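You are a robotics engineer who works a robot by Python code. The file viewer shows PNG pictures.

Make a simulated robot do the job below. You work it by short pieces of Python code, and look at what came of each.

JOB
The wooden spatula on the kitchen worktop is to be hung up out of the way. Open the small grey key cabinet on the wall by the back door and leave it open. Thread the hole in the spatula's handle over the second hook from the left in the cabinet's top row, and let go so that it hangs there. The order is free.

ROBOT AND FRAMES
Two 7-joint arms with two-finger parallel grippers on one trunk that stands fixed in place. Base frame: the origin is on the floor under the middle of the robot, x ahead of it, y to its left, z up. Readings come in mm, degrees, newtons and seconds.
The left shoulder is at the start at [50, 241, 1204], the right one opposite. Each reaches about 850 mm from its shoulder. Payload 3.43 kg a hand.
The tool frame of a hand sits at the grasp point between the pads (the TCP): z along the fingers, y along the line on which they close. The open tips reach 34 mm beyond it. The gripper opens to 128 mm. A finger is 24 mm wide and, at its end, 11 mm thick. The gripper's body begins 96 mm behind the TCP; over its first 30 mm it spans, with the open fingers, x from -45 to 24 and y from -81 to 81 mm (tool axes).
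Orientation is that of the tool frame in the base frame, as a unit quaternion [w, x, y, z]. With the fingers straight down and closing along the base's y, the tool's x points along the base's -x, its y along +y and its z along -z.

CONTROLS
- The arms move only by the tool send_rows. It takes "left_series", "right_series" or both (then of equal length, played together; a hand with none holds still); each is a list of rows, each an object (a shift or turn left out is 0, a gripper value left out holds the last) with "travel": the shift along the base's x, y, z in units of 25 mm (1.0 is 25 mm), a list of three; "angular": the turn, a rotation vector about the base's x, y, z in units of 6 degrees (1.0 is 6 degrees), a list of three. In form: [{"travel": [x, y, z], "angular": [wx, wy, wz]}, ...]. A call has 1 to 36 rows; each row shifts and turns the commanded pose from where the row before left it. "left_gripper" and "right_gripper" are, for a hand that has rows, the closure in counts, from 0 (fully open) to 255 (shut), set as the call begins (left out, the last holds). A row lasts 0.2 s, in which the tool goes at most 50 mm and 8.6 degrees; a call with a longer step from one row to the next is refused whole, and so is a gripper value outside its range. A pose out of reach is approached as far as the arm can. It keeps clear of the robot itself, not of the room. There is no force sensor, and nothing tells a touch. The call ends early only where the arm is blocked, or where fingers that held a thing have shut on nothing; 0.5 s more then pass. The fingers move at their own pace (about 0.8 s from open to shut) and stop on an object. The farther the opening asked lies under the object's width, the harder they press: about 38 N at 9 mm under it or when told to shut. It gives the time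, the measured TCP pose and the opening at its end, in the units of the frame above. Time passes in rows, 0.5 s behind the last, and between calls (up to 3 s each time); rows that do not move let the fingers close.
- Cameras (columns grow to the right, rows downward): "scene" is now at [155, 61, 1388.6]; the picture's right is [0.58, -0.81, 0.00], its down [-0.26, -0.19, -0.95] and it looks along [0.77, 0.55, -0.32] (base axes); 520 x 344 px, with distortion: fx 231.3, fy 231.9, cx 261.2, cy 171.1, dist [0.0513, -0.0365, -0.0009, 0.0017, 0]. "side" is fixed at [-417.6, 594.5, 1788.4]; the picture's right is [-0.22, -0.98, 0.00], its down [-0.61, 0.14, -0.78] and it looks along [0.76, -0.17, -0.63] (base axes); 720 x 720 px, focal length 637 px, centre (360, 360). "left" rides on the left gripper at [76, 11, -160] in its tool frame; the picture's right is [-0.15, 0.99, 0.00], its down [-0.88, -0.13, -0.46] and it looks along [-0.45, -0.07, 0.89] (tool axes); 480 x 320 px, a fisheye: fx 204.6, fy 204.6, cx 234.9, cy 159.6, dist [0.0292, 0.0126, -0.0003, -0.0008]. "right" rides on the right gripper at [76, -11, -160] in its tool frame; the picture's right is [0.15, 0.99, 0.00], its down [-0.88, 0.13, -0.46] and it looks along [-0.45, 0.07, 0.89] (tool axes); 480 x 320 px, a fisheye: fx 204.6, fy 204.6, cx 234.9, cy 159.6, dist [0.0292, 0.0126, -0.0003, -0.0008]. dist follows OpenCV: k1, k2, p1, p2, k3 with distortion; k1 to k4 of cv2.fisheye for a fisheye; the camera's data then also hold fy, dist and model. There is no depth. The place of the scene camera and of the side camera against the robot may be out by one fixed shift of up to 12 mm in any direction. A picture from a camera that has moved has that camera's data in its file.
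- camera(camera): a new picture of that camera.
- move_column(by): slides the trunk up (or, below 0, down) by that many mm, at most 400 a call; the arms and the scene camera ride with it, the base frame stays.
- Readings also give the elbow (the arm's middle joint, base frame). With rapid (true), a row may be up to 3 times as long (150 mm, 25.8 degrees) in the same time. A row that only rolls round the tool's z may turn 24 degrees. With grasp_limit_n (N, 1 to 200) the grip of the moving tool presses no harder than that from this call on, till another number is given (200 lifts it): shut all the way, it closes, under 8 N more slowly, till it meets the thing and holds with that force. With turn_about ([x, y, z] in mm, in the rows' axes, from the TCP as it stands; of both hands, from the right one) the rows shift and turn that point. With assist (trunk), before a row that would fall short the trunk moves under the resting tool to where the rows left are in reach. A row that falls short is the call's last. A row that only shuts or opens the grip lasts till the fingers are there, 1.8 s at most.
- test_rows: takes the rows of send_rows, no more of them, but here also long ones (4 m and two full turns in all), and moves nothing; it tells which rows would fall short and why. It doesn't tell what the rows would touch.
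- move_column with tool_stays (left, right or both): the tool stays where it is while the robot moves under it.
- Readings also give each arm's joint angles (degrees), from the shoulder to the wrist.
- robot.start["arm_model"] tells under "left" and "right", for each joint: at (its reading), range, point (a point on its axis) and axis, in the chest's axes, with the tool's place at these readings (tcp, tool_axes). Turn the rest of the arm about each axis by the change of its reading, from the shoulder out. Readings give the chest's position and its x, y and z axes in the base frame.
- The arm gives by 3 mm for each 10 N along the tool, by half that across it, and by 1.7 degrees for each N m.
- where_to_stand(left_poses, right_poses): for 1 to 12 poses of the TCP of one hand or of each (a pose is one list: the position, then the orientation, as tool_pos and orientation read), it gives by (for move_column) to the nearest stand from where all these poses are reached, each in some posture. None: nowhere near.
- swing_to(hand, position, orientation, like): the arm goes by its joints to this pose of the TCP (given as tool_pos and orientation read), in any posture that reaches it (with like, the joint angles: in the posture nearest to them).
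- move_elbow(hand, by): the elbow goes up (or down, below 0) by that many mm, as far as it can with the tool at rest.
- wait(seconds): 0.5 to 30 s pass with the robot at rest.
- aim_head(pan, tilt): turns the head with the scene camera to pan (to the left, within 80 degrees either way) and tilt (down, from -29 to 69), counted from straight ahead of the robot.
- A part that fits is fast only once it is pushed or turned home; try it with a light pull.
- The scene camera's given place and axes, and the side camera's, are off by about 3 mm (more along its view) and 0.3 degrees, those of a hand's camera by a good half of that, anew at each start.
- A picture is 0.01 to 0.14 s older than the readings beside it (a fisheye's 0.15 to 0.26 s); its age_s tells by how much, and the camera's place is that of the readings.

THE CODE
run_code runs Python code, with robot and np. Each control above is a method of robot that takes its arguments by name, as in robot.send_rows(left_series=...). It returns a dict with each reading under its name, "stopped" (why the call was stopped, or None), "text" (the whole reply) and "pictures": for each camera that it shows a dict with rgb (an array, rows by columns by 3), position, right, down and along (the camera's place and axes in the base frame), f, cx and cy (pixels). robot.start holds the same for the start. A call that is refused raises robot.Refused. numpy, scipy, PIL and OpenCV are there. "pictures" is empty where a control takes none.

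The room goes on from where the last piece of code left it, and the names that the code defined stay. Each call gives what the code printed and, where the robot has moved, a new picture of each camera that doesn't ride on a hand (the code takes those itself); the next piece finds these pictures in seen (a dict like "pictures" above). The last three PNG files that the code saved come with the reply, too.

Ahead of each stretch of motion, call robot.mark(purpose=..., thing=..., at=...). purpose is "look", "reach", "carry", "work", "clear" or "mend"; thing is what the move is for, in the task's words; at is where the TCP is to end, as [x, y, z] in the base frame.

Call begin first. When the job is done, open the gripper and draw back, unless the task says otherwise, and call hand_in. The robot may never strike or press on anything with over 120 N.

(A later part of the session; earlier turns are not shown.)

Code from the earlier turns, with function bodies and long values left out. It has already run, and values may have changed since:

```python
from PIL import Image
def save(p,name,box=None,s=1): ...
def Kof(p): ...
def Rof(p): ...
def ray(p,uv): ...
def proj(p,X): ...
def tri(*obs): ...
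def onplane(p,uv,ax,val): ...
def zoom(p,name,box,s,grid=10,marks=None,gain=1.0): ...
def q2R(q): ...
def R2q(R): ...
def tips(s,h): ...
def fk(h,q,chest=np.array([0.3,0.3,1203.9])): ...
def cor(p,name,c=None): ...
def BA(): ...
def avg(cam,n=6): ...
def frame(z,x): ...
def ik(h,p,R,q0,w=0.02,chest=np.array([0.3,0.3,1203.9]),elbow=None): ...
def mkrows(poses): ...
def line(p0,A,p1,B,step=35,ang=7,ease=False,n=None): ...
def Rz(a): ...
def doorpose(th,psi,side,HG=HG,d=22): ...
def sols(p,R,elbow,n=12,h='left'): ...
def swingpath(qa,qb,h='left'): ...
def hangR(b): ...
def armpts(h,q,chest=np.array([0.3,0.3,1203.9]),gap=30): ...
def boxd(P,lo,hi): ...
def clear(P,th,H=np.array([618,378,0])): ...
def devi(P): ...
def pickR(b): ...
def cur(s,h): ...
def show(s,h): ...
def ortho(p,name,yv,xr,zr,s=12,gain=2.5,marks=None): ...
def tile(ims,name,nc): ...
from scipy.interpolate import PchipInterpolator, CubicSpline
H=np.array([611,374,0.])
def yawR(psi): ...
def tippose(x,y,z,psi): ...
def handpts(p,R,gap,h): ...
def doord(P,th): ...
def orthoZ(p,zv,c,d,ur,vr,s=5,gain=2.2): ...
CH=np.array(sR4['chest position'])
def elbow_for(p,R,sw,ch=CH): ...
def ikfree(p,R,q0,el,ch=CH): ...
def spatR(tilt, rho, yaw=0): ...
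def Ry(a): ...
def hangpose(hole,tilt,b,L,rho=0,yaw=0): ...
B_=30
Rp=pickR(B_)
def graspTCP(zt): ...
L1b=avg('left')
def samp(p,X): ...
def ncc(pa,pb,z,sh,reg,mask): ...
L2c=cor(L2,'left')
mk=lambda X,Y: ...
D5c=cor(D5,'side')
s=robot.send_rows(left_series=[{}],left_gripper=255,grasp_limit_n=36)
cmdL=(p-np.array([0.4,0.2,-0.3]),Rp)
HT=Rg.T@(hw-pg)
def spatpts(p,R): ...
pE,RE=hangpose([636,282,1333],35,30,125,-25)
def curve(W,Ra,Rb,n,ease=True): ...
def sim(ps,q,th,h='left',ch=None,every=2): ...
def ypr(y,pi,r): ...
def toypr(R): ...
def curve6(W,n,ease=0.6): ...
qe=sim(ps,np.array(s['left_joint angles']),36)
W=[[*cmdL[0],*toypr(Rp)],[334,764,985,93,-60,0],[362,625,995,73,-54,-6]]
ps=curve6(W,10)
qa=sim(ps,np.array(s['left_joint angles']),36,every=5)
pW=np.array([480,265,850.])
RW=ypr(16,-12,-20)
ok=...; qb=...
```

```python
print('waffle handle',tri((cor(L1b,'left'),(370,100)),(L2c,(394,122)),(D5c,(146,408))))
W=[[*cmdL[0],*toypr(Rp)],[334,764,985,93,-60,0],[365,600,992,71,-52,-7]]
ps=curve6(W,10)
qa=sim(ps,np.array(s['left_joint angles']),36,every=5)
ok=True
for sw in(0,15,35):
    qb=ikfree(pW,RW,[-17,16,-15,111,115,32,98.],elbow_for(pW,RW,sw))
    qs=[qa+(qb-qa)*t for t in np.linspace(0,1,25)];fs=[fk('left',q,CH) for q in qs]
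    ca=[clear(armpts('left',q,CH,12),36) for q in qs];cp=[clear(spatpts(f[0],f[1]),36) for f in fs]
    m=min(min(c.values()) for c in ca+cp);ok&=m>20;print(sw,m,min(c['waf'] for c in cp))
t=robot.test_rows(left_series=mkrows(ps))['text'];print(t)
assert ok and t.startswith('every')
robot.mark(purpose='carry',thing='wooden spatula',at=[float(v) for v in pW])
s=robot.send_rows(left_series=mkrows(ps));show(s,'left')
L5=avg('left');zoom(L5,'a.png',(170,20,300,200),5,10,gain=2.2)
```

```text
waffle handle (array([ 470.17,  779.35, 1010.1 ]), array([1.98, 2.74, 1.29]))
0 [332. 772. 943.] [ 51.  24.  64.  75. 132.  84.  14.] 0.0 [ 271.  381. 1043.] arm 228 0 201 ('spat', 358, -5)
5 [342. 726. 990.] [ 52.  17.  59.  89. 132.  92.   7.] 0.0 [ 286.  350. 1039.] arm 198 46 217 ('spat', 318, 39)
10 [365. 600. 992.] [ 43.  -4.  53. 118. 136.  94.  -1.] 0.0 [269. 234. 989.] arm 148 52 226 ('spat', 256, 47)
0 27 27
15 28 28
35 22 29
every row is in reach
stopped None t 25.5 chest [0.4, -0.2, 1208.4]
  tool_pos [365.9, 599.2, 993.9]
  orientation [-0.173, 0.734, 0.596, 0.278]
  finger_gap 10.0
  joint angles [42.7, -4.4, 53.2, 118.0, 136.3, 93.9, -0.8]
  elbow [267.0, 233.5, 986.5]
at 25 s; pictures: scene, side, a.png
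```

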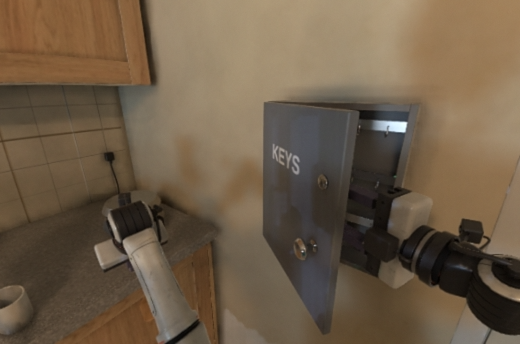

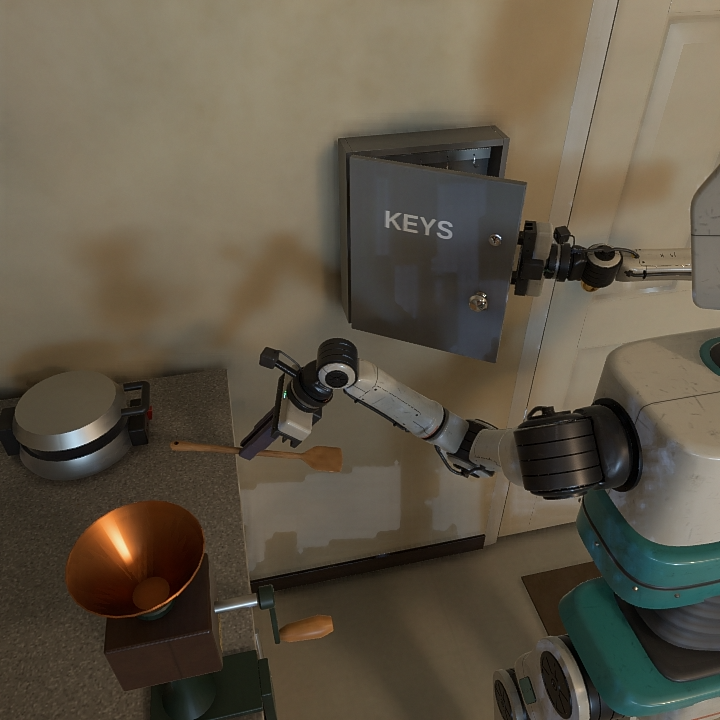

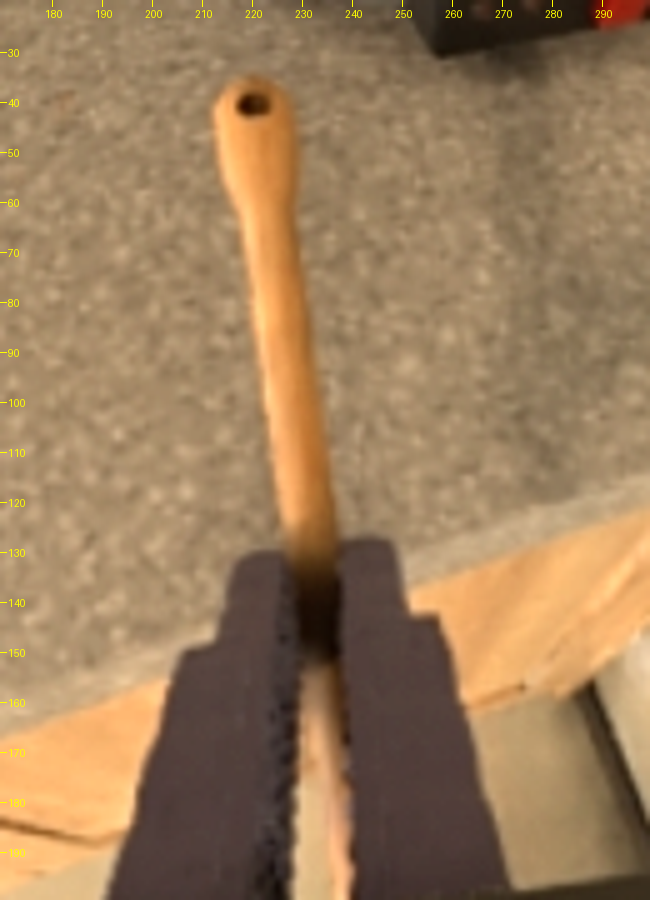

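```python
sL5=s;D6=avg('side')
def holepose(hole,tilt,rho,yaw=0,depth=0):
    # hole: wanted place of the point on the hole's axis, depth mm behind its front mouth
    Rs=spatR(tilt,rho,yaw);R=Rs@Ry(B_);return np.array(hole,float)-Rs[:,2]*depth-R@HT,R
key=[holepose([622,282,1338],36,-25),holepose([645,282,1325],36,-25),holepose([653,282,1317],30,-25),holepose([660,282,1313],18,-25),holepose([660,282,1312],14,-7)]
for sw in(0,12,25):
    qb=ikfree(pW,RW,[-17,16,-15,111,115,32,98.],elbow_for(pW,RW,sw));print('sw',sw)
    ps=line(pW,RW,*key[0],n=12)
    for a,b in zip(key[:-1],key[1:]): ps+=line(*a,*b,n=3)[1:]
    sim(ps,qb,95,every=3)
```

```text
sw 0
0 [480. 265. 850.] [-20.   4. -10. 112. 118.  30.  85.] 0.0 [-37. 259. 911.] arm 128 326 221 ('spat', 93, 297)
3 [492. 255. 951.] [-14.  10. -15. 127. 136.  47.  66.] 0.0 [ -2. 288. 906.] arm 103 296 197 ('spat', 34, 330)
6 [ 505.  245. 1052.] [  0.  10. -17. 137. 148.  65.  52.] 0.0 [ 70. 287. 902.] arm 90 297 201 ('spat', 45, 388)
9 [ 517.  235. 1153.] [ 20.   5. -17. 140. 155.  84.  39.] 0.0 [176. 263. 925.] arm 97 322 233 ('spat', 56, 440)
12 [ 529.  225. 1254.] [ 43.  -0. -15. 135. 158.  99.  31.] 0.0 [275. 234. 994.] arm 104 358 243 ('spat', 70, 488)
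15 [ 552.  225. 1241.] [ 41.   0. -15. 131. 159.  94.  33.] 0.0 [268. 238. 986.] arm 102 353 242 ('spat', 77, 482)
18 [ 570.  225. 1224.] [ 34.   3. -16. 129. 156.  80.  39.] 0.0 [238. 250. 961.] arm 100 337 239 ('spat', 81, 473)
21 [ 598.  225. 1205.] [ 25.   4. -16. 122. 147.  55.  52.] 0.0 [197. 260. 935.] arm 97 326 235 ('spat', 85, 463)
24 [ 603.  266. 1188.] [ 19.  23. -13. 121. 155.  38.  50.] 0.0 [161. 358. 943.] arm 30 228 167 ('spat', 77, 376)
sw 12
0 [480. 265. 850.] [-18.  13. -18. 112. 117.  39.  93.] 0.0 [-23. 307. 914.] arm 128 278 180 ('spat', 93, 297)
3 [492. 255. 951.] [-11.  17. -20. 127. 135.  52.  74.] 0.0 [ 11. 325. 912.] arm 103 259 164 ('spat', 34, 330)
6 [ 505.  245. 1052.] [  2.  16. -21. 137. 148.  69.  58.] 0.0 [ 82. 321. 910.] arm 90 263 173 ('spat', 45, 388)
9 [ 517.  235. 1153.] [ 22.  11. -20. 140. 156.  87.  46.] 0.0 [184. 295. 933.] arm 97 290 220 ('spat', 56, 440)
12 [ 529.  225. 1254.] [ 45.   6. -18. 135. 161. 101.  37.] 0.0 [ 281.  265. 1002.] arm 77 330 239 ('spat', 70, 488)
15 [ 552.  225. 1241.] [ 43.   6. -18. 131. 162.  96.  39.] 0.0 [273. 268. 994.] arm 77 325 238 ('spat', 77, 482)
18 [ 570.  225. 1224.] [ 35.   9. -19. 129. 158.  82.  45.] 0.0 [244. 281. 969.] arm 88 308 233 ('spat', 81, 473)
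21 [ 598.  225. 1205.] [ 27.  10. -20. 122. 147.  58.  58.] 0.0 [205. 290. 943.] arm 97 296 226 ('spat', 85, 463)
24 [ 603.  266. 1188.] [ 20.  28. -16. 121. 152.  40.  57.] 0.0 [164. 381. 956.] arm 30 207 149 ('spat', 77, 376)
sw 25
0 [480. 265. 850.] [-13.  23. -26. 112. 119.  49. 101.] 0.0 [  1. 355. 924.] arm 128 230 132 ('spat', 93, 297)
3 [492. 255. 951.] [ -7.  26. -26. 127. 135.  59.  82.] 0.0 [ 33. 367. 925.] arm 103 218 121 ('spat', 34, 330)
6 [ 505.  245. 1052.] [  6.  24. -26. 137. 148.  73.  66.] 0.0 [ 99. 359. 925.] arm 90 225 140 ('spat', 45, 388)
9 [ 517.  235. 1153.] [ 25.  19. -24. 140. 159.  90.  53.] 0.0 [194. 332. 949.] arm 91 255 201 ('spat', 56, 440)
12 [ 529.  225. 1254.] [ 46.  10. -20. 135. 164. 103.  41.] 0.0 [ 284.  286. 1009.] arm 55 312 235 ('spat', 70, 488)
15 [ 552.  225. 1241.] [ 44.  10. -20. 131. 164.  97.  43.] 0.0 [ 276.  289. 1001.] arm 56 306 233 ('spat', 77, 482)
18 [ 570.  225. 1224.] [ 37.  13. -22. 129. 160.  84.  49.] 0.0 [248. 301. 976.] arm 68 289 227 ('spat', 81, 473)
21 [ 598.  225. 1205.] [ 28.  15. -23. 122. 147.  61.  63.] 0.0 [210. 311. 951.] arm 84 276 218 ('spat', 85, 463)
24 [ 603.  266. 1188.] [ 22.  32. -19. 121. 150.  42.  63.] 0.0 [166. 398. 967.] arm 30 193 137 ('spat', 77, 376)
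at 25 s; pictures: none, as the robot has not moved
```

```python
qb=ikfree(pW,RW,[-17,16,-15,111,115,32,98.],elbow_for(pW,RW,5))
s=robot.swing_to(hand='left',position=[float(v) for v in pW],orientation=R2q(RW),like=[float(v) for v in qb]);show(s,'left');show(s,'right')
L6=avg('left');save(L6,'a.png',s=2.5);sL6=s
```

```text
stopped None t 28.5 chest [0.5, -0.3, 1208.2]
  tool_pos [480.5, 263.5, 849.6]
  orientation [0.02, 0.738, 0.241, 0.63]
  finger_gap 10.0
  joint angles [-18.9, 8.2, -13.8, 111.5, 116.5, 34.4, 89.5]
  elbow [-30.0, 280.1, 911.1]
stopped None t 28.5 chest [0.5, -0.3, 1208.2]
  tool_pos [544.7, 176.1, 1205.7]
  orientation [-0.691, 0.692, -0.146, 0.147]
  finger_gap 60.7
  joint angles [92.5, 19.0, -93.5, 93.6, -15.5, -8.8, 17.8]
  elbow [349.1, -321.3, 1222.7]
at 29 s; pictures: scene, side, a.png
```

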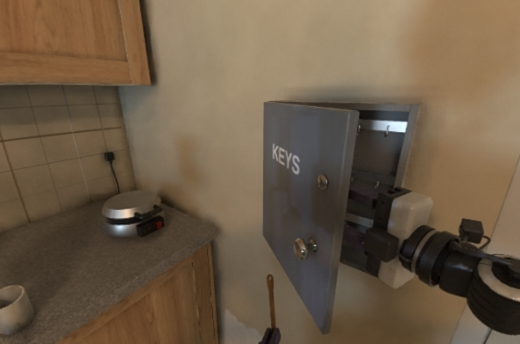

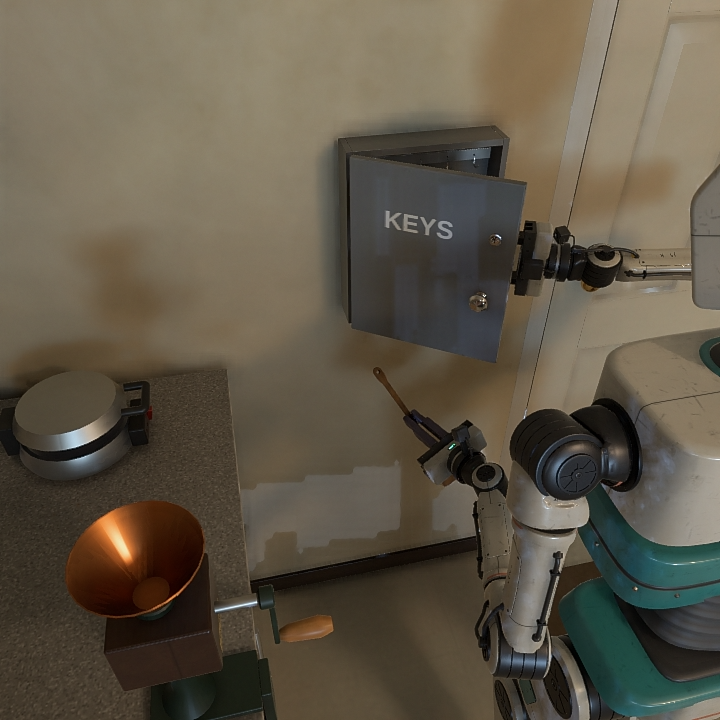

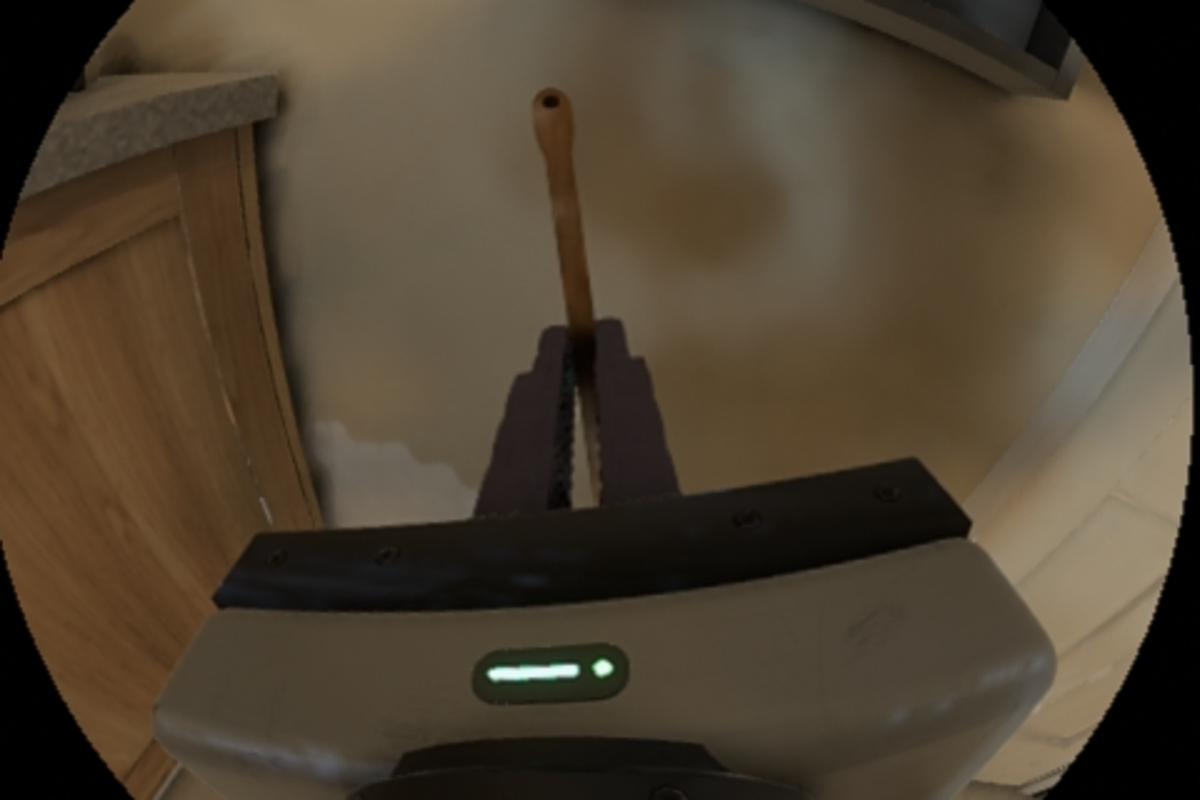

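```python
def pushpose(th,r,psi,z=1206,off=0):
    c=H+Rz(-th)@(np.array([626+off,374-r,0])-H);c[2]=z;R=yawR(psi);return c-R@np.array([-12,0,34.]),R
pc,Rr=cur(s,'right')
ths=[38,41,45,49.5,54,58.5,63,67.5,72,76,80,83.5,86.5,89,91,92]
ps=[(pc,Rr),pushpose(36,172,69,off=16),pushpose(36,176,72,off=3)]+[pushpose(t,176+24*(t-36)/56,73-6*(t-36)/56) for t in ths]
print([round(doord(handpts(a,B,60,'right'),t),1) for (a,B),t in zip(ps,[36]*3+ths)])
qe=sim(ps,np.array(s['right_joint angles']),92,h='right',every=3)
t=robot.test_rows(right_series=mkrows(ps))['text'];print(t)
assert t.startswith('every')
robot.mark(purpose='work',thing='key cabinet door',at=[float(v) for v in ps[-1][0]])
s=robot.send_rows(right_series=mkrows(ps));show(s,'right');print(ps[-1][0]);cmdR=ps[-1]
R5=avg('right');save(R5,'a.png',s=2)
```

```text
[np.float64(25.8), np.float64(16.0), np.float64(3.0), np.float64(0.0), np.float64(0.0), np.float64(0.0), np.float64(0.0), np.float64(0.0), np.float64(0.0), np.float64(0.0), np.float64(0.0), np.float64(0.0), np.float64(0.0), np.float64(0.0), np.float64(0.0), np.float64(0.0), np.float64(0.0), np.float64(0.0), np.float64(0.0)]
0 [ 545.  176. 1206.] [ 92.  19. -93.  94. -16.  -9.  18.] 0.0 [ 350. -323. 1220.] arm 152 509 609 
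3 [ 515.  189. 1206.] [ 90.  19. -91.  94. -17.  -3.  17.] 0.0 [ 351. -321. 1210.] arm 139 497 575 
6 [ 483.  208. 1206.] [ 93.  17. -94. 100. -15. -12.  18.] 0.0 [ 353. -310. 1224.] arm 121 482 538 
9 [ 450.  239. 1206.] [ 96.  11. -96. 103. -11. -22.  17.] 0.0 [ 357. -281. 1238.] arm 92 457 495 
12 [ 426.  277. 1206.] [ 98.   4. -97. 102.  -9. -30.  17.] 0.0 [ 359. -241. 1246.] arm 55 428 456 
15 [ 413.  311. 1206.] [ 98.  -3. -97.  98.  -6. -34.  16.] 0.0 [ 356. -203. 1250.] arm 22 402 424 
18 [ 408.  330. 1206.] [ 99.  -7. -97.  95.  -5. -35.  16.] 0.0 [ 352. -182. 1251.] arm 3 388 407 
every row is in reach
stopped None t 32.6 chest [0.5, -0.4, 1208.2]
  tool_pos [408.2, 329.1, 1205.3]
  orientation [0.694, -0.691, 0.143, -0.142]
  finger_gap 60.7
  joint angles [99.6, -7.7, -98.8, 94.8, -6.8, -35.7, 18.8]
  elbow [354.7, -181.0, 1255.6]
[ 408.36  330.   1206.  ]
at 33 s; pictures: scene, side, a.png
```

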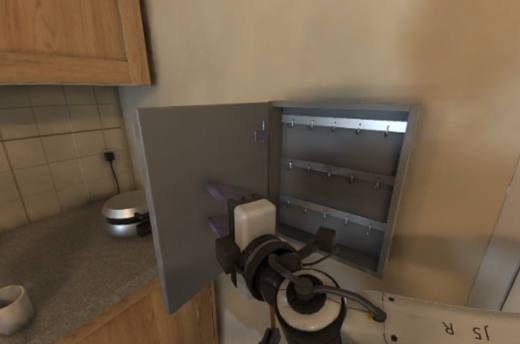

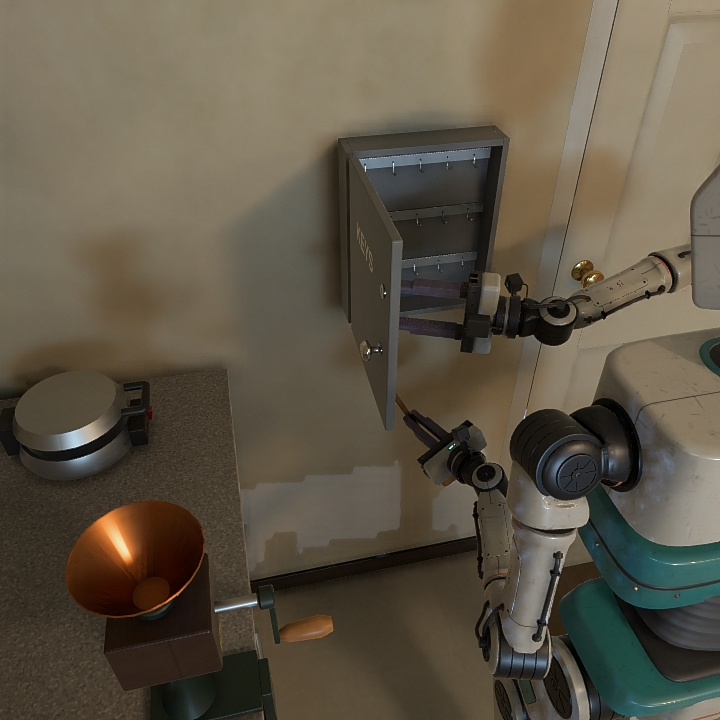

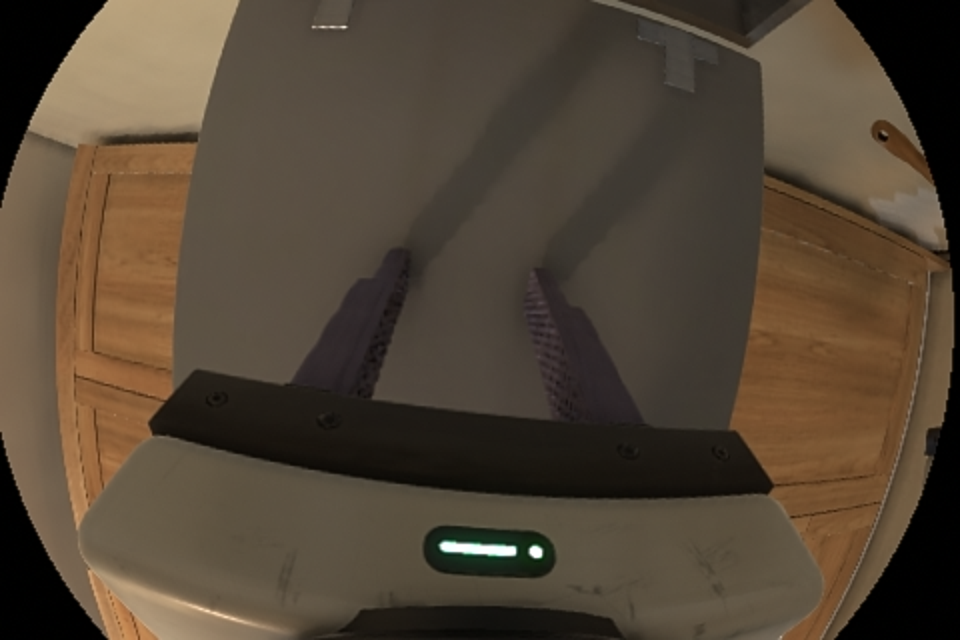

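```python
D7=avg('side');S7=avg('scene');D7c=cor(D7,'side');S7c=cor(S7,'scene')
print(tri((D7c,(402.5,240)),(S7c,(139,108))),onplane(D7c,(357,157),2,1376.5))
RV=ypr(62,0,0);wall=np.array([np.sin(np.radians(62)),-np.cos(np.radians(62)),0])
RV=frame(RV[:,2],wall*np.cos(np.radians(55))+np.array([0,0,-1])*np.sin(np.radians(55)))
pV=np.array([570,85,1383])-RV@np.array([76,-11,-160.]);print(pV)
W=[[*cmdR[0],0],[440,280,1270,.2],[520,245,1390,.7],[*pV,1]]
ps=curve(W,cmdR[1],RV,14)
qe=sim(ps,np.array(s['right_joint angles']),92,h='right',every=2)
print('cab',[int(boxd(handpts(a,B,40,'right'),[630,80,1020],[700,380,1380]).min()) for a,B in ps])
key=[holepose([622,282,1338],36,-30),holepose([645,282,1325],36,-30),holepose([653,282,1317],30,-30),holepose([660,282,1313],18,-30),holepose([660,282,1312],14,-7)]
AR=armpts('right',qe,CH,40);q=np.array(s['left_joint angles'])
for a,B in line(pW,RW,*key[0],n=6)+key[1:]:
    q,e=ik('left',a,B,q,chest=CH);AL=armpts('left',q,CH,10)
    print(q.round(0),int((np.linalg.norm(AL[:,None,:3]-AR[None,:,:3],axis=2)-AL[:,None,3]-AR[None,:,3]).min()))
t=robot.test_rows(right_series=mkrows(ps))['text'];print(t)
zoom(D7,'a.png',(345,140,505,290),7,10,gain=2)
```

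```text
(array([ 315.82,  367.9 , 1376.48]), array([0.82, 0.82])) [ 610.27  364.04 1376.5 ]
[ 598.67  250.97 1438.95]
0 [ 408.  330. 1206.] [100.  -8. -99.  95.  -6. -35.  19.] 0.0 [ 351. -181. 1258.] arm 3 388 407 
2 [ 419.  308. 1230.] [102.  -3. -97.  97.  -3. -33.  20.] 0.0 [ 352. -205. 1271.] arm 24 421 429 
4 [ 438.  281. 1267.] [106.   2. -94.  99.   4. -30.  23.] 0.0 [ 350. -234. 1290.] arm 50 466 461 
6 [ 465.  262. 1314.] [110.   6. -92.  95.  14. -24.  26.] 0.0 [ 342. -252. 1316.] arm 67 513 495 
8 [ 496.  248. 1363.] [117.   7. -93.  88.  27. -17.  31.] 0.0 [ 328. -258. 1348.] arm 80 560 534 
10 [ 533.  245. 1401.] [ 125.    4. -101.   77.   41.   -7.   36.] 0.0 [ 308. -242. 1382.] arm 82 591 570 
12 [ 571.  247. 1426.] [ 132.   -3. -115.   62.   50.    6.   49.] 0.0 [ 285. -204. 1409.] arm 86 611 604 
14 [ 599.  251. 1439.] [ 134.  -11. -126.   50.   51.   15.   64.] 0.0 [ 275. -168. 1409.] arm 88 620 626 
cab [187, 182, 175, 167, 156, 144, 131, 113, 95, 79, 66, 57, 49, 36, 27]
[-19.   8. -14. 112. 117.  34.  90.] 369
[-15.  11. -17. 122. 130.  45.  76.] 368
[ -8.  12. -19. 131. 139.  56.  65.] 303
[  2.  10. -20. 136. 145.  68.  55.] 241
[ 15.   5. -20. 138. 149.  80.  46.] 180
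[ 29.   0. -19. 137. 151.  91.  40.] 124
[ 44.  -4. -18. 132. 152. 100.  35.] 78
[ 42.  -3. -17. 128. 153.  95.  37.] 66
[ 36.  -0. -18. 127. 151.  82.  44.] 83
[ 27.   3. -19. 121. 142.  59.  58.] 122
[ 20.  27. -16. 121. 152.  39.  56.] 174
every row is in reach
at 33 s; pictures: scene, side, a.png
```

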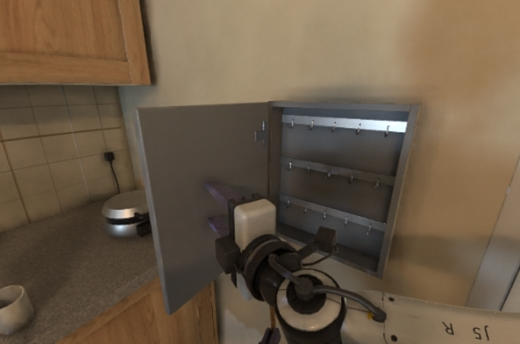

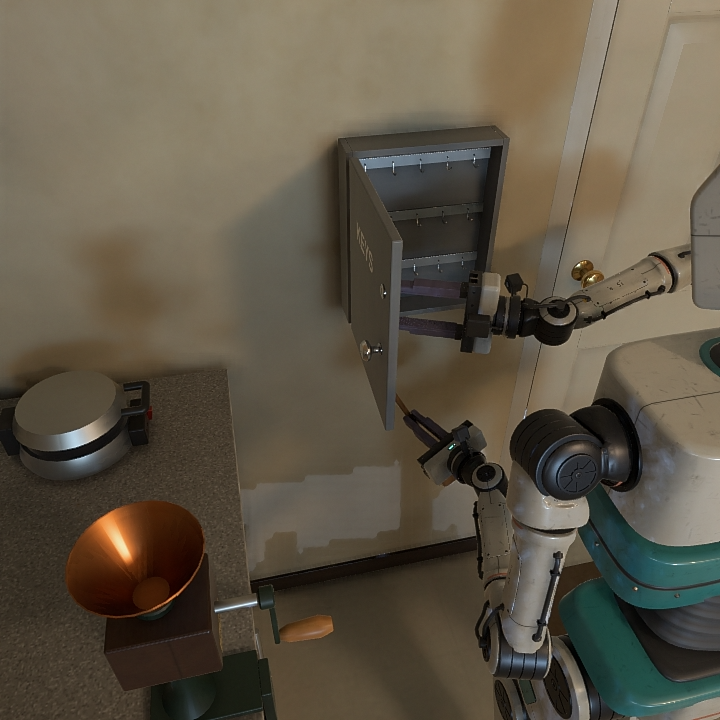

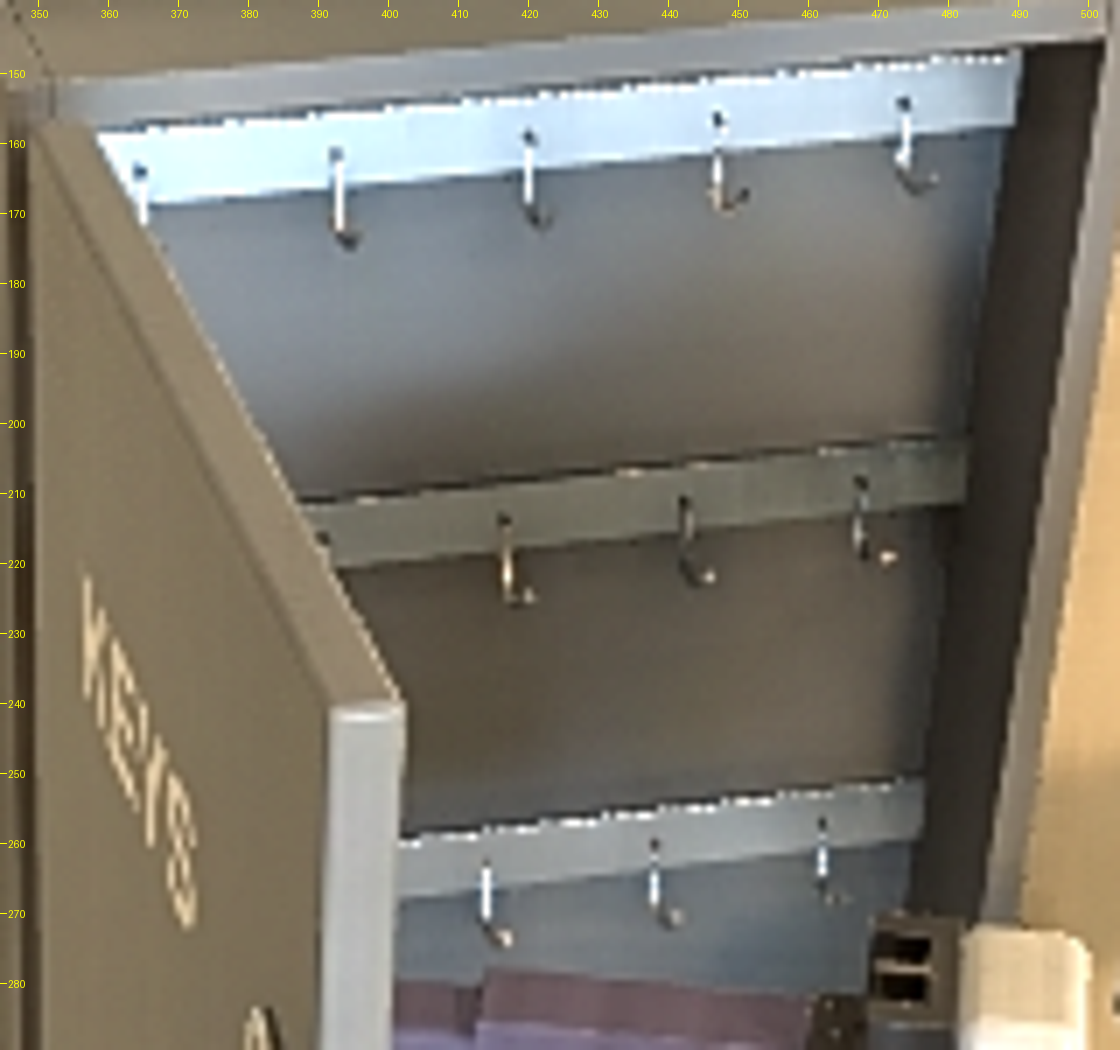

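```python
psR=ps+[ps[-1]]*8
pl,Rl=cur(s,'left')
tgt=holepose([612,282,1292],36,-30)
psL=[(pl,Rl)]*4+curve([[*pl,0],[*((pl+tgt[0])/2+[0,-8,0]),.5],[*tgt[0],1]],Rl,tgt[1],18)
print(len(psL),len(psR))
ql=np.array(s['left_joint angles']);qr=np.array(s['right_joint angles']);out=[]
for a,b in zip(psL,psR):
    ql,_=ik('left',*a,ql,chest=CH);qr,_=ik('right',*b,qr,chest=CH)
    AL=np.r_[armpts('left',ql,CH,10),spatpts(*a)];AR=armpts('right',qr,CH,60)
    out.append((int((np.linalg.norm(AL[:,None,:3]-AR[None,:,:3],axis=2)-AL[:,None,3]-AR[None,:,3]).min()),int(doord(AL,91))))
print(out)
t=robot.test_rows(left_series=mkrows(psL),right_series=mkrows(psR))['text'];print(t)
assert t.startswith('every') and np.min(out)>20
robot.mark(purpose='carry',thing='wooden spatula',at=[float(v) for v in tgt[0]])
s=robot.send_rows(left_series=mkrows(psL),right_series=mkrows(psR));show(s,'left');show(s,'right');print(tgt[0],pV)
L7=avg('left',10);R7=avg('right',10);s7=s
save(L7,'a.png',s=2.5);save(R7,'b.png',s=2.5)
```

```text
23 23
[(136, 93), (147, 93), (163, 93), (184, 93), (207, 93), (223, 84), (239, 72), (252, 60), (262, 48), (267, 40), (267, 42), (265, 46), (259, 50), (250, 53), (237, 56), (214, 59), (192, 61), (172, 63), (155, 65), (139, 66), (127, 67), (117, 68), (110, 68)]
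every row is in reach
stopped None t 37.6 chest [0.8, 1.4, 1207.9]
  tool_pos [522.6, 214.5, 1212.4]
  orientation [0.056, 0.718, 0.253, 0.646]
  finger_gap 10.2
  joint angles [33.7, -3.5, -18.7, 136.4, 150.0, 94.0, 36.2]
  elbow [235.4, 213.8, 962.1]
stopped None t 37.6 chest [0.8, 1.4, 1207.9]
  tool_pos [596.9, 251.4, 1437.8]
  orientation [0.688, -0.527, 0.471, 0.164]
  finger_gap 60.7
  joint angles [135.1, -11.1, -127.4, 50.2, 54.5, 15.6, 62.2]
  elbow [270.7, -162.3, 1411.7]
[ 522.52  214.47 1212.51] [ 598.67  250.97 1438.95]
at 38 s; pictures: scene, side, a.png, b.png
```

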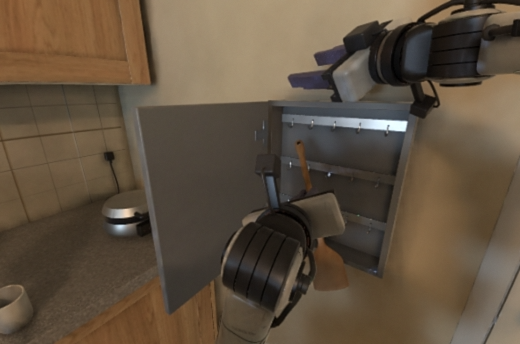

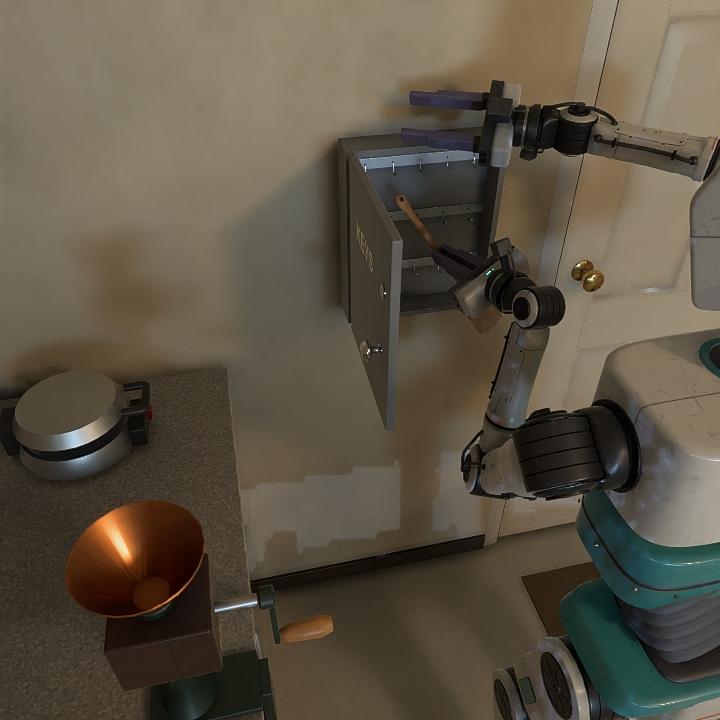

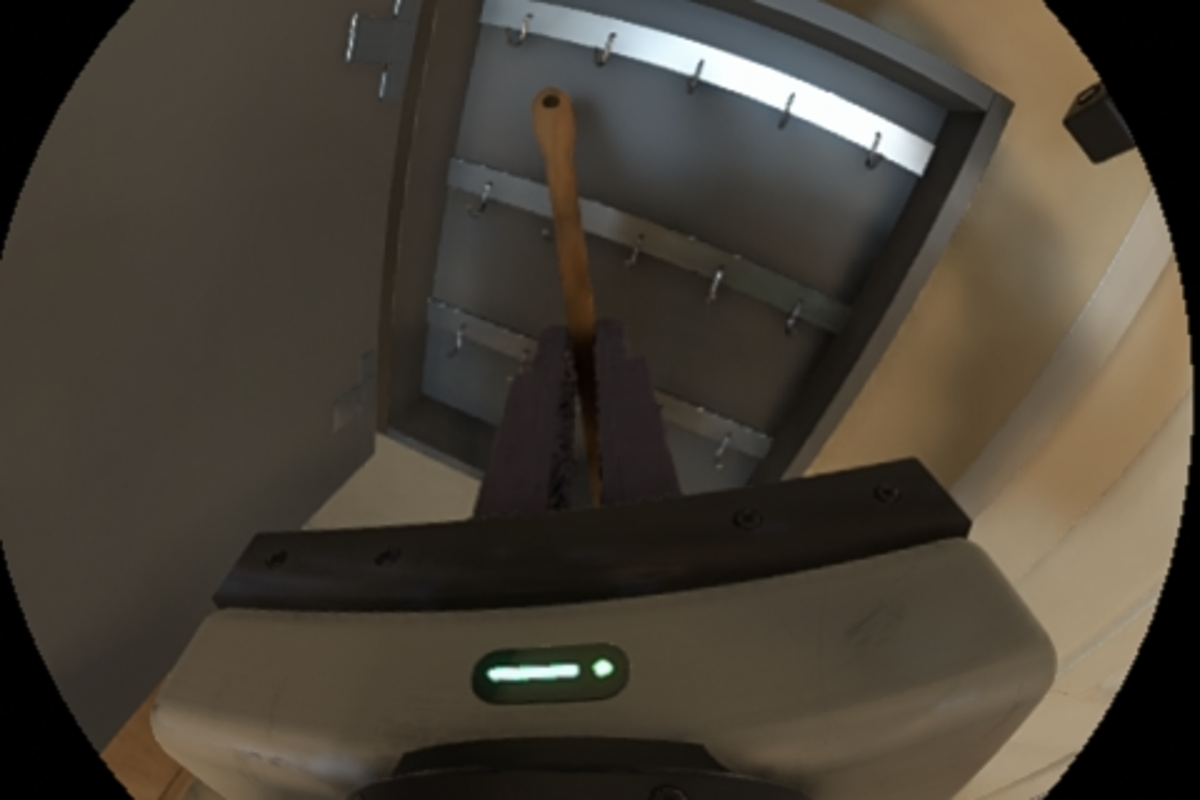

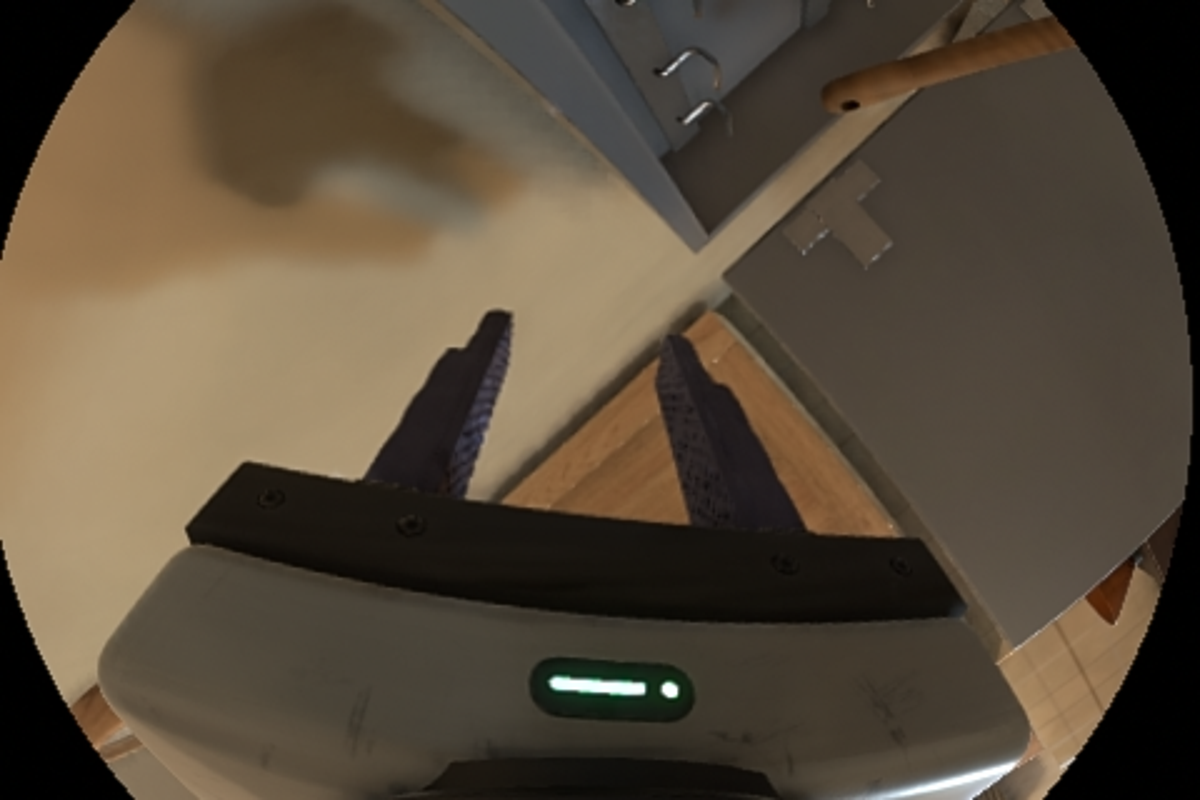

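```python
cmdL=tgt
L7c=cor(L7,'left');R7c=cor(R7,'right');D8=avg('side');D8c=cor(D8,'side')
HK=np.array([[652.5,282,1319.5],[660,282,1311.5],[672,282,1311.5],[674,282,1330]])
pl,Rl=cur(s,'left');hw=pl+Rl@HT;print(hw)
zoom(L7c,'a.png',(205,5,260,55),18,5,gain=1.8,marks=np.r_[HK,[hw]])
zoom(R7c,'b.png',(255,10,360,60),13,5,gain=2.2,marks=np.r_[HK,[hw]])
zoom(D8c,'c.png',(378,152,420,212),15,5,gain=1.8,marks=np.r_[HK,[hw]])
```

```text
[ 612.26  281.99 1291.72]
at 38 s; pictures: a.png, b.png, c.png
```

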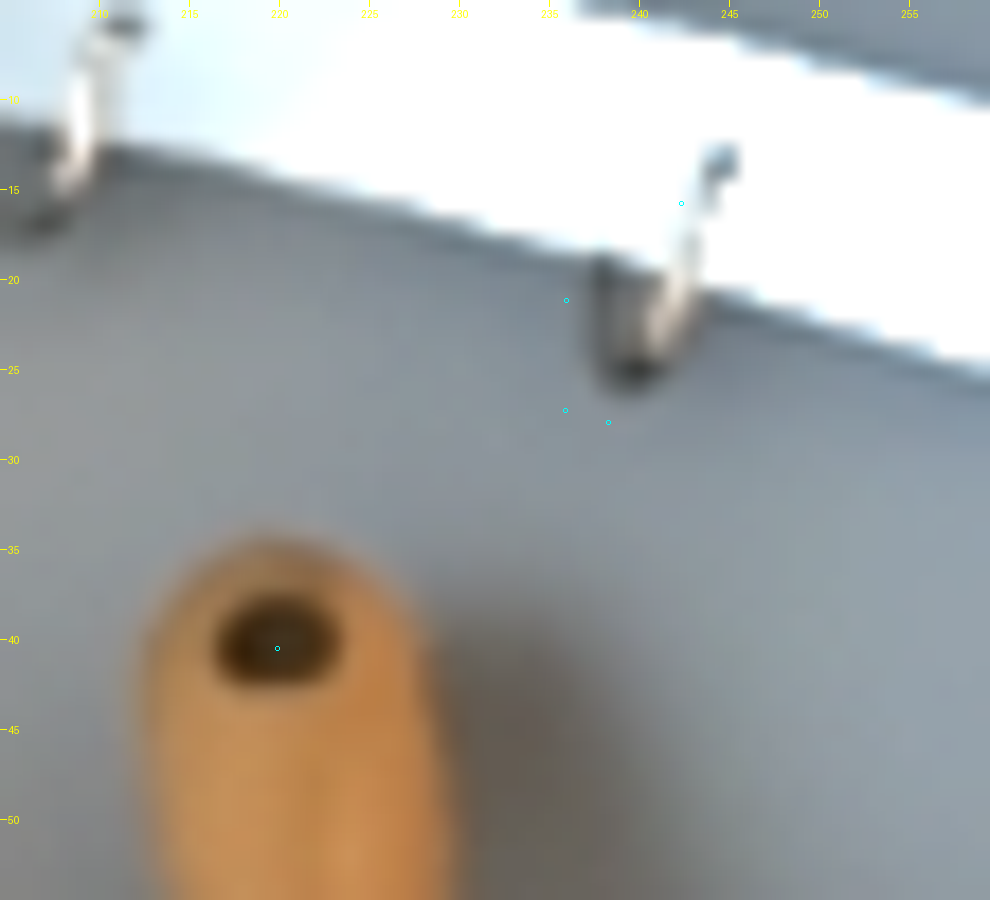

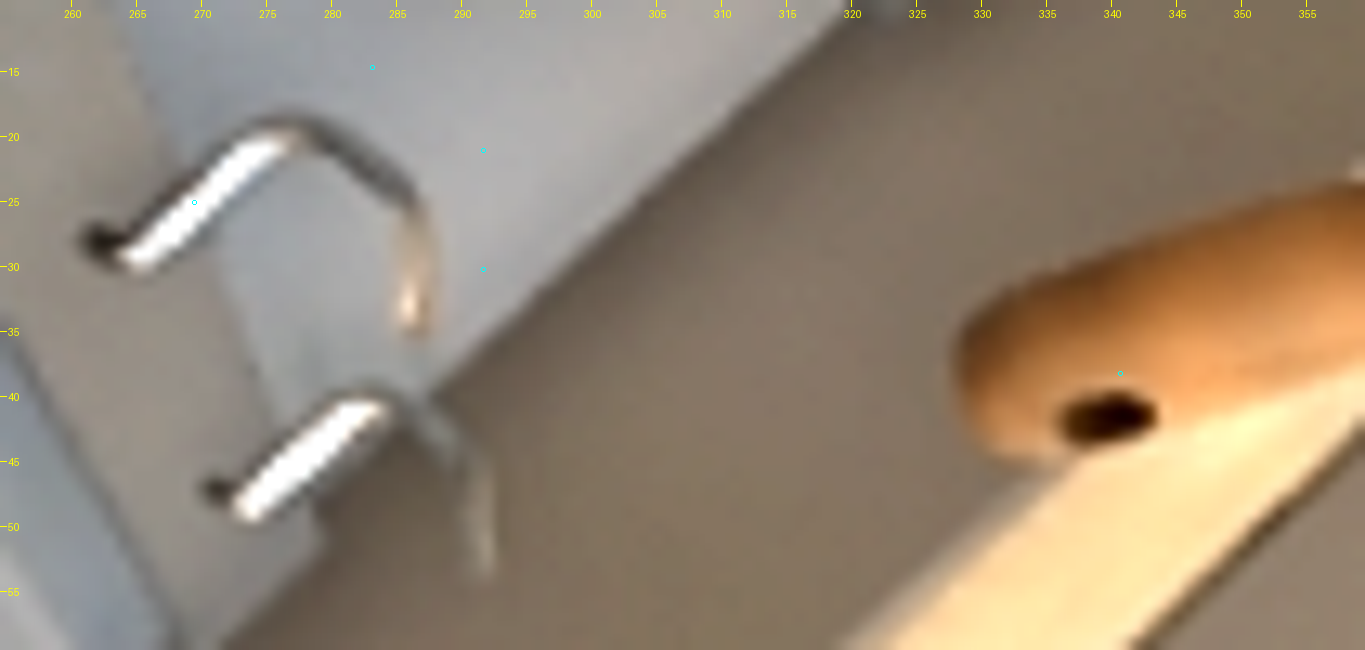

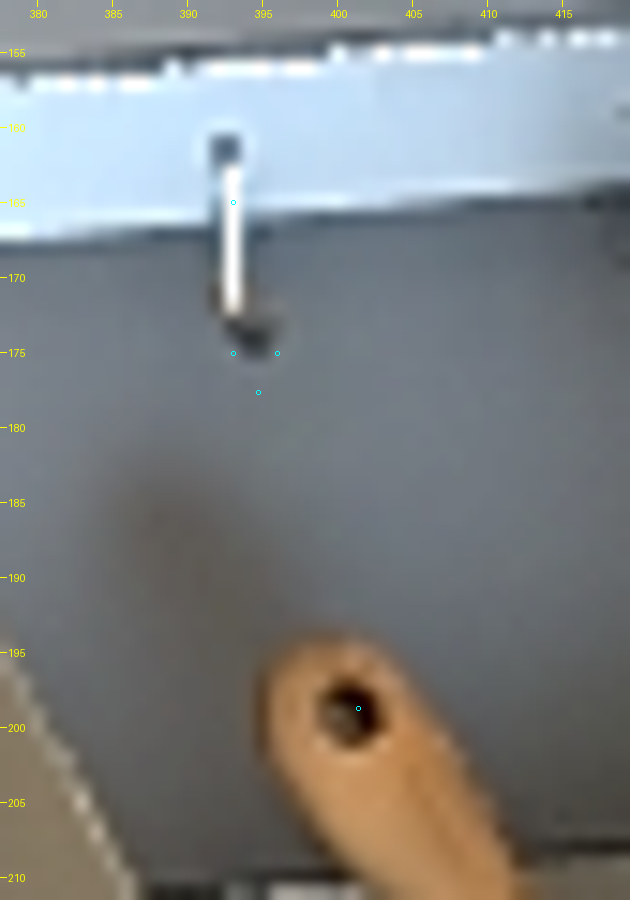

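```python
obs={'hole':((220,40.2),(339.7,41.6),(400.9,199.1)),'tip':((238,19),(286.2,34.3),None),'bend':((238.2,25),(286.2,25),None),'knee':((240.5,25),(277.5,18.7),None),'root':((244.7,13.5),(262.3,28.2),(392.6,161.5))}
T7={}
for k,(a,b,c) in obs.items():
    T7[k]=tri((L7c,a),(R7c,b))[0]
    print(k,tri((L7c,a),(R7c,b)),(tri((D8c,c),(R7c,b)),tri((D8c,c),(L7c,a))) if c else '')
print('hole tool',Rl.T@(T7['hole']-pl),HT)
def zoomN(p,box,s,marks=None,lo=None,hi=None,gam=1.0):
    a=p['rgb'].astype(float);c=a[box[1]:box[3],box[0]:box[2]]
    lo=np.percentile(c,.5) if lo is None else lo;hi=np.percentile(c,99.5) if hi is None else hi
    q=dict(p);q['rgb']=(np.clip((a-lo)/(hi-lo),0,1)**gam*255).astype(np.uint8);zoom(q,'_t.bmp',box,s,5,marks);return Image.open('_t.bmp').copy()
tile([zoomN(L7c,(228,7,253,32),24,gam=.6),ortho(R7c,None,281,(640,685),(1303,1343),s=15)],'a.png',2)
```

```text
hole (array([ 610.8 ,  282.09, 1293.55]), array([1.49, 1.49])) ((array([ 610.47,  283.95, 1293.24]), array([1.15, 1.15])), (array([ 612.78,  282.5 , 1291.51]), array([0.64, 0.64])))
tip (array([ 653.56,  281.23, 1324.88]), array([1.92, 1.92])) 
bend (array([ 660.88,  280.81, 1317.15]), array([1.86, 1.86])) 
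knee (array([ 672.92,  280.95, 1317.81]), array([1.45, 1.45])) 
root (array([ 677.27,  281.19, 1335.96]), array([1.75, 1.75])) ((array([ 676.99,  282.41, 1336.51]), array([1.02, 1.02])), (array([ 679.81,  281.38, 1334.37]), array([0.16, 0.16])))
hole tool [105.72   0.21  88.07] [104.08  -0.03  89.73]
at 38 s; pictures: a.png
```

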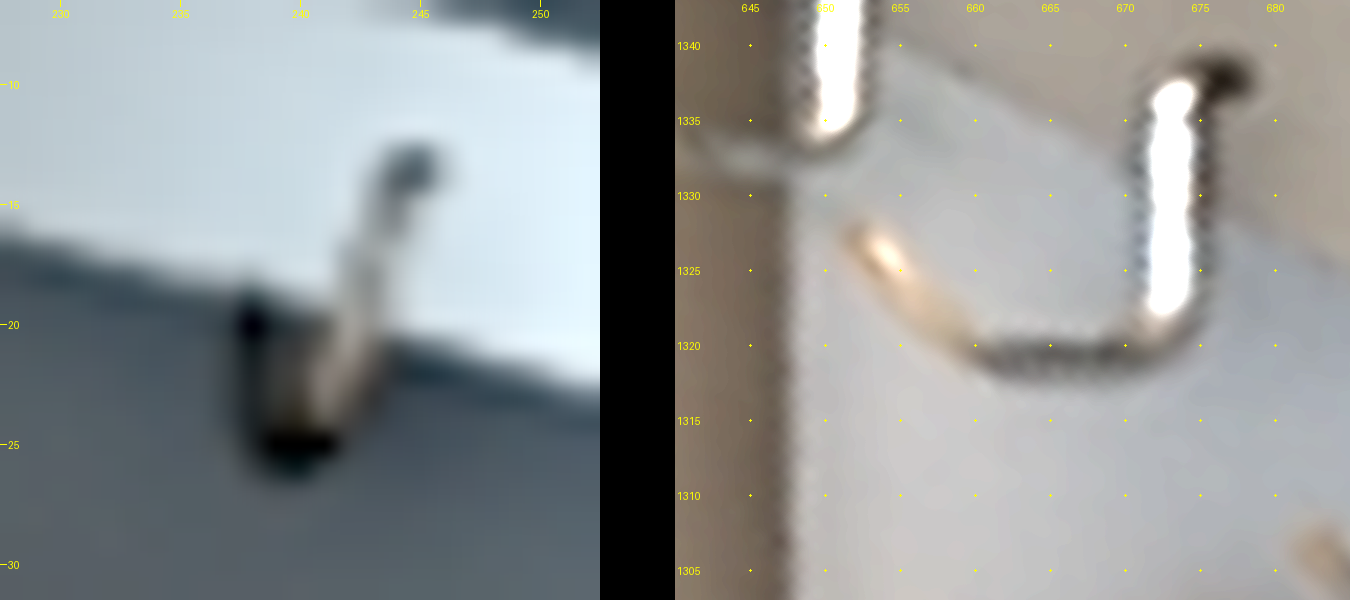

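```python
off=T7['hole']-(pl+Rl@np.array([105.2,0.1,87.5]))   # triangulated frame minus robot frame
HT=np.array([105.2,0.1,87.5]);print(off)
TIP=np.array([653.5,281.1,1324.9])-off
HKm=TIP+np.array([[0,0,0],[7.3,0,-7.7],[18,0,-7.8],[20.5,0,-5],[20.7,0,10.5]])
TH=12.4
def headsurf():
    P=[]
    for u in np.arange(-16,8.6,.5):
        f=np.sqrt(max(0,1-(max(u+3,0)/11.5)**2.4))
        for a in np.linspace(0,2*np.pi,60,endpoint=False):
            v,w=9.4*f*np.cos(a),6.6*f*np.sin(a)
            if np.hypot(u,v)>3.9: P.append([u,v,w])
    for a in np.linspace(0,2*np.pi,40,endpoint=False):
        u,v=3.9*np.cos(a),3.9*np.sin(a);f=np.sqrt(1-(max(u+3,0)/11.5)**2.4);wm=6.6*f*np.sqrt(1-(v/9.4/f)**2)
        for w in np.linspace(-wm,wm,15): P.append([u,v,w])
    return np.array(P)
HS=headsurf()
def hclear(c,tilt,rho):
    P=c+HS@spatR(tilt,rho).T;d=1e9
    for a,b in zip(HKm[:-1],HKm[1:]):
        t=np.clip((P-a)@(b-a)/((b-a)@(b-a)),0,1);d=min(d,np.linalg.norm(P-a-np.outer(t,b-a),axis=1).min())
    return d-1.4
for dx,zg,tilts in((-6,6,[40]),(-3,3,[40]),(0,0,[36,40]),(2,-2,[36,40]),(4,-4,[30,35,40]),(6,-5,[25,30,35]),(8,-6,[15,20,25,30]),(10,-7,[10,15,20]),(11.5,-7,[10,14,18])):
    for tl in tilts:
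        b=max((hclear(TIP+[dx,0,dz],tl,-30),dz) for dz in np.arange(zg-2,zg+2.1,.2));print(dx,tl,np.round(b,1))
dT=np.array([np.cos(np.radians(44)),0,-np.sin(np.radians(44))])
tgt=holepose(TIP-dT*16,40,-30,depth=TH/2)
mid=holepose([624,281.5,1322],38.5,-30,depth=TH/2)
ps=curve([[*pl,0],[*mid[0],.62],[*tgt[0],1]],Rl,tgt[1],8)
sim(ps,np.array(s['left_joint angles']),91,every=4)
print([round(hclear(a+B@HT+(B@Ry(-B_))[:,2]*TH/2,39,-30),1) for a,B in ps])
t=robot.test_rows(left_series=mkrows(ps))['text'];print(t)
assert t.startswith('every')
robot.mark(purpose='carry',thing='wooden spatula',at=[float(v) for v in tgt[0]])
s=robot.send_rows(left_series=mkrows(ps));show(s,'left');print(tgt[0]);cmdL=tgt
def look():
    global Lx,Rx,Dx,pl,Rl,hw
    Lx=cor(avg('left',10),'left');Rx=cor(avg('right',10),'right');Dx=cor(avg('side'),'side')
    pl,Rl=cur(s,'left');hw=pl+Rl@HT;hb=hw+(Rl@Ry(-B_))[:,2]*TH;M=np.r_[HKm,[hw,hb]]
    print('hole centre - tip (by readings)',(hw+hb)/2-TIP)
    zoomN(Lx,(200,15,250,60),20,M,gam=.7).save('a.png');zoomN(Rx,(255,10,315,65),17,M,gam=.7).save('b.png');zoomN(Dx,(380,150,415,190),20,M,gam=.8).save('c.png')
look()
```

```text
[0.59 0.27 0.42]
-6 40 [2.8 4.8]
-3 40 [2.3 2.2]
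0 36 [ 1.8 -0.8]
0 40 [ 2.1 -0.6]
2 36 [ 1.6 -2.6]
2 40 [ 1.9 -2.4]
4 30 [ 1. -4.]
4 35 [ 1.4 -4. ]
4 40 [ 1.7 -4. ]
6 25 [ 0.8 -5.4]
6 30 [ 1.3 -5.6]
6 35 [ 1.2 -5.2]
8 15 [ 0.7 -6. ]
8 20 [ 1.  -6.4]
8 25 [ 1.  -6.4]
8 30 [ 0.8 -6.2]
10 10 [ 1.  -6.8]
10 15 [ 1.3 -7.2]
10 20 [ 1. -7.]
11.5 10 [ 1.2 -7.2]
11.5 14 [ 0.8 -7. ]
11.5 18 [ 0.5 -7. ]
0 [ 523.  214. 1212.] [ 34.  -4. -19. 136. 150.  94.  36.] 0.0 [238. 216. 961.] arm 107 372 243 ('spat', 68, 489)
4 [ 526.  214. 1243.] [ 42.  -6. -17. 133. 150. 101.  32.] 0.0 [272. 204. 993.] arm 107 388 243 ('spat', 69, 503)
8 [ 544.  213. 1265.] [ 49.  -7. -15. 128. 152. 103.  31.] 0.0 [ 295.  197. 1022.] arm 108 401 243 ('spat', 74, 515)
[np.float64(41.5), np.float64(38.1), np.float64(33.3), np.float64(28.0), np.float64(23.1), np.float64(19.3), np.float64(14.6), np.float64(10.9), np.float64(8.3)]
every row is in reach
stopped None t 39.4 chest [0.7, 0.4, 1208.8]
  tool_pos [543.4, 214.2, 1263.7]
  orientation [0.046, 0.74, 0.254, 0.621]
  finger_gap 10.2
  joint angles [47.8, -10.6, -12.8, 127.9, 149.9, 101.1, 27.1]
  elbow [287.2, 178.2, 1019.4]
[ 543.79  213.48 1264.97]
hole centre - tip (by readings) [-11.77   0.49   9.88]
at 39 s; pictures: scene, side, a.png, b.png, c.png
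```

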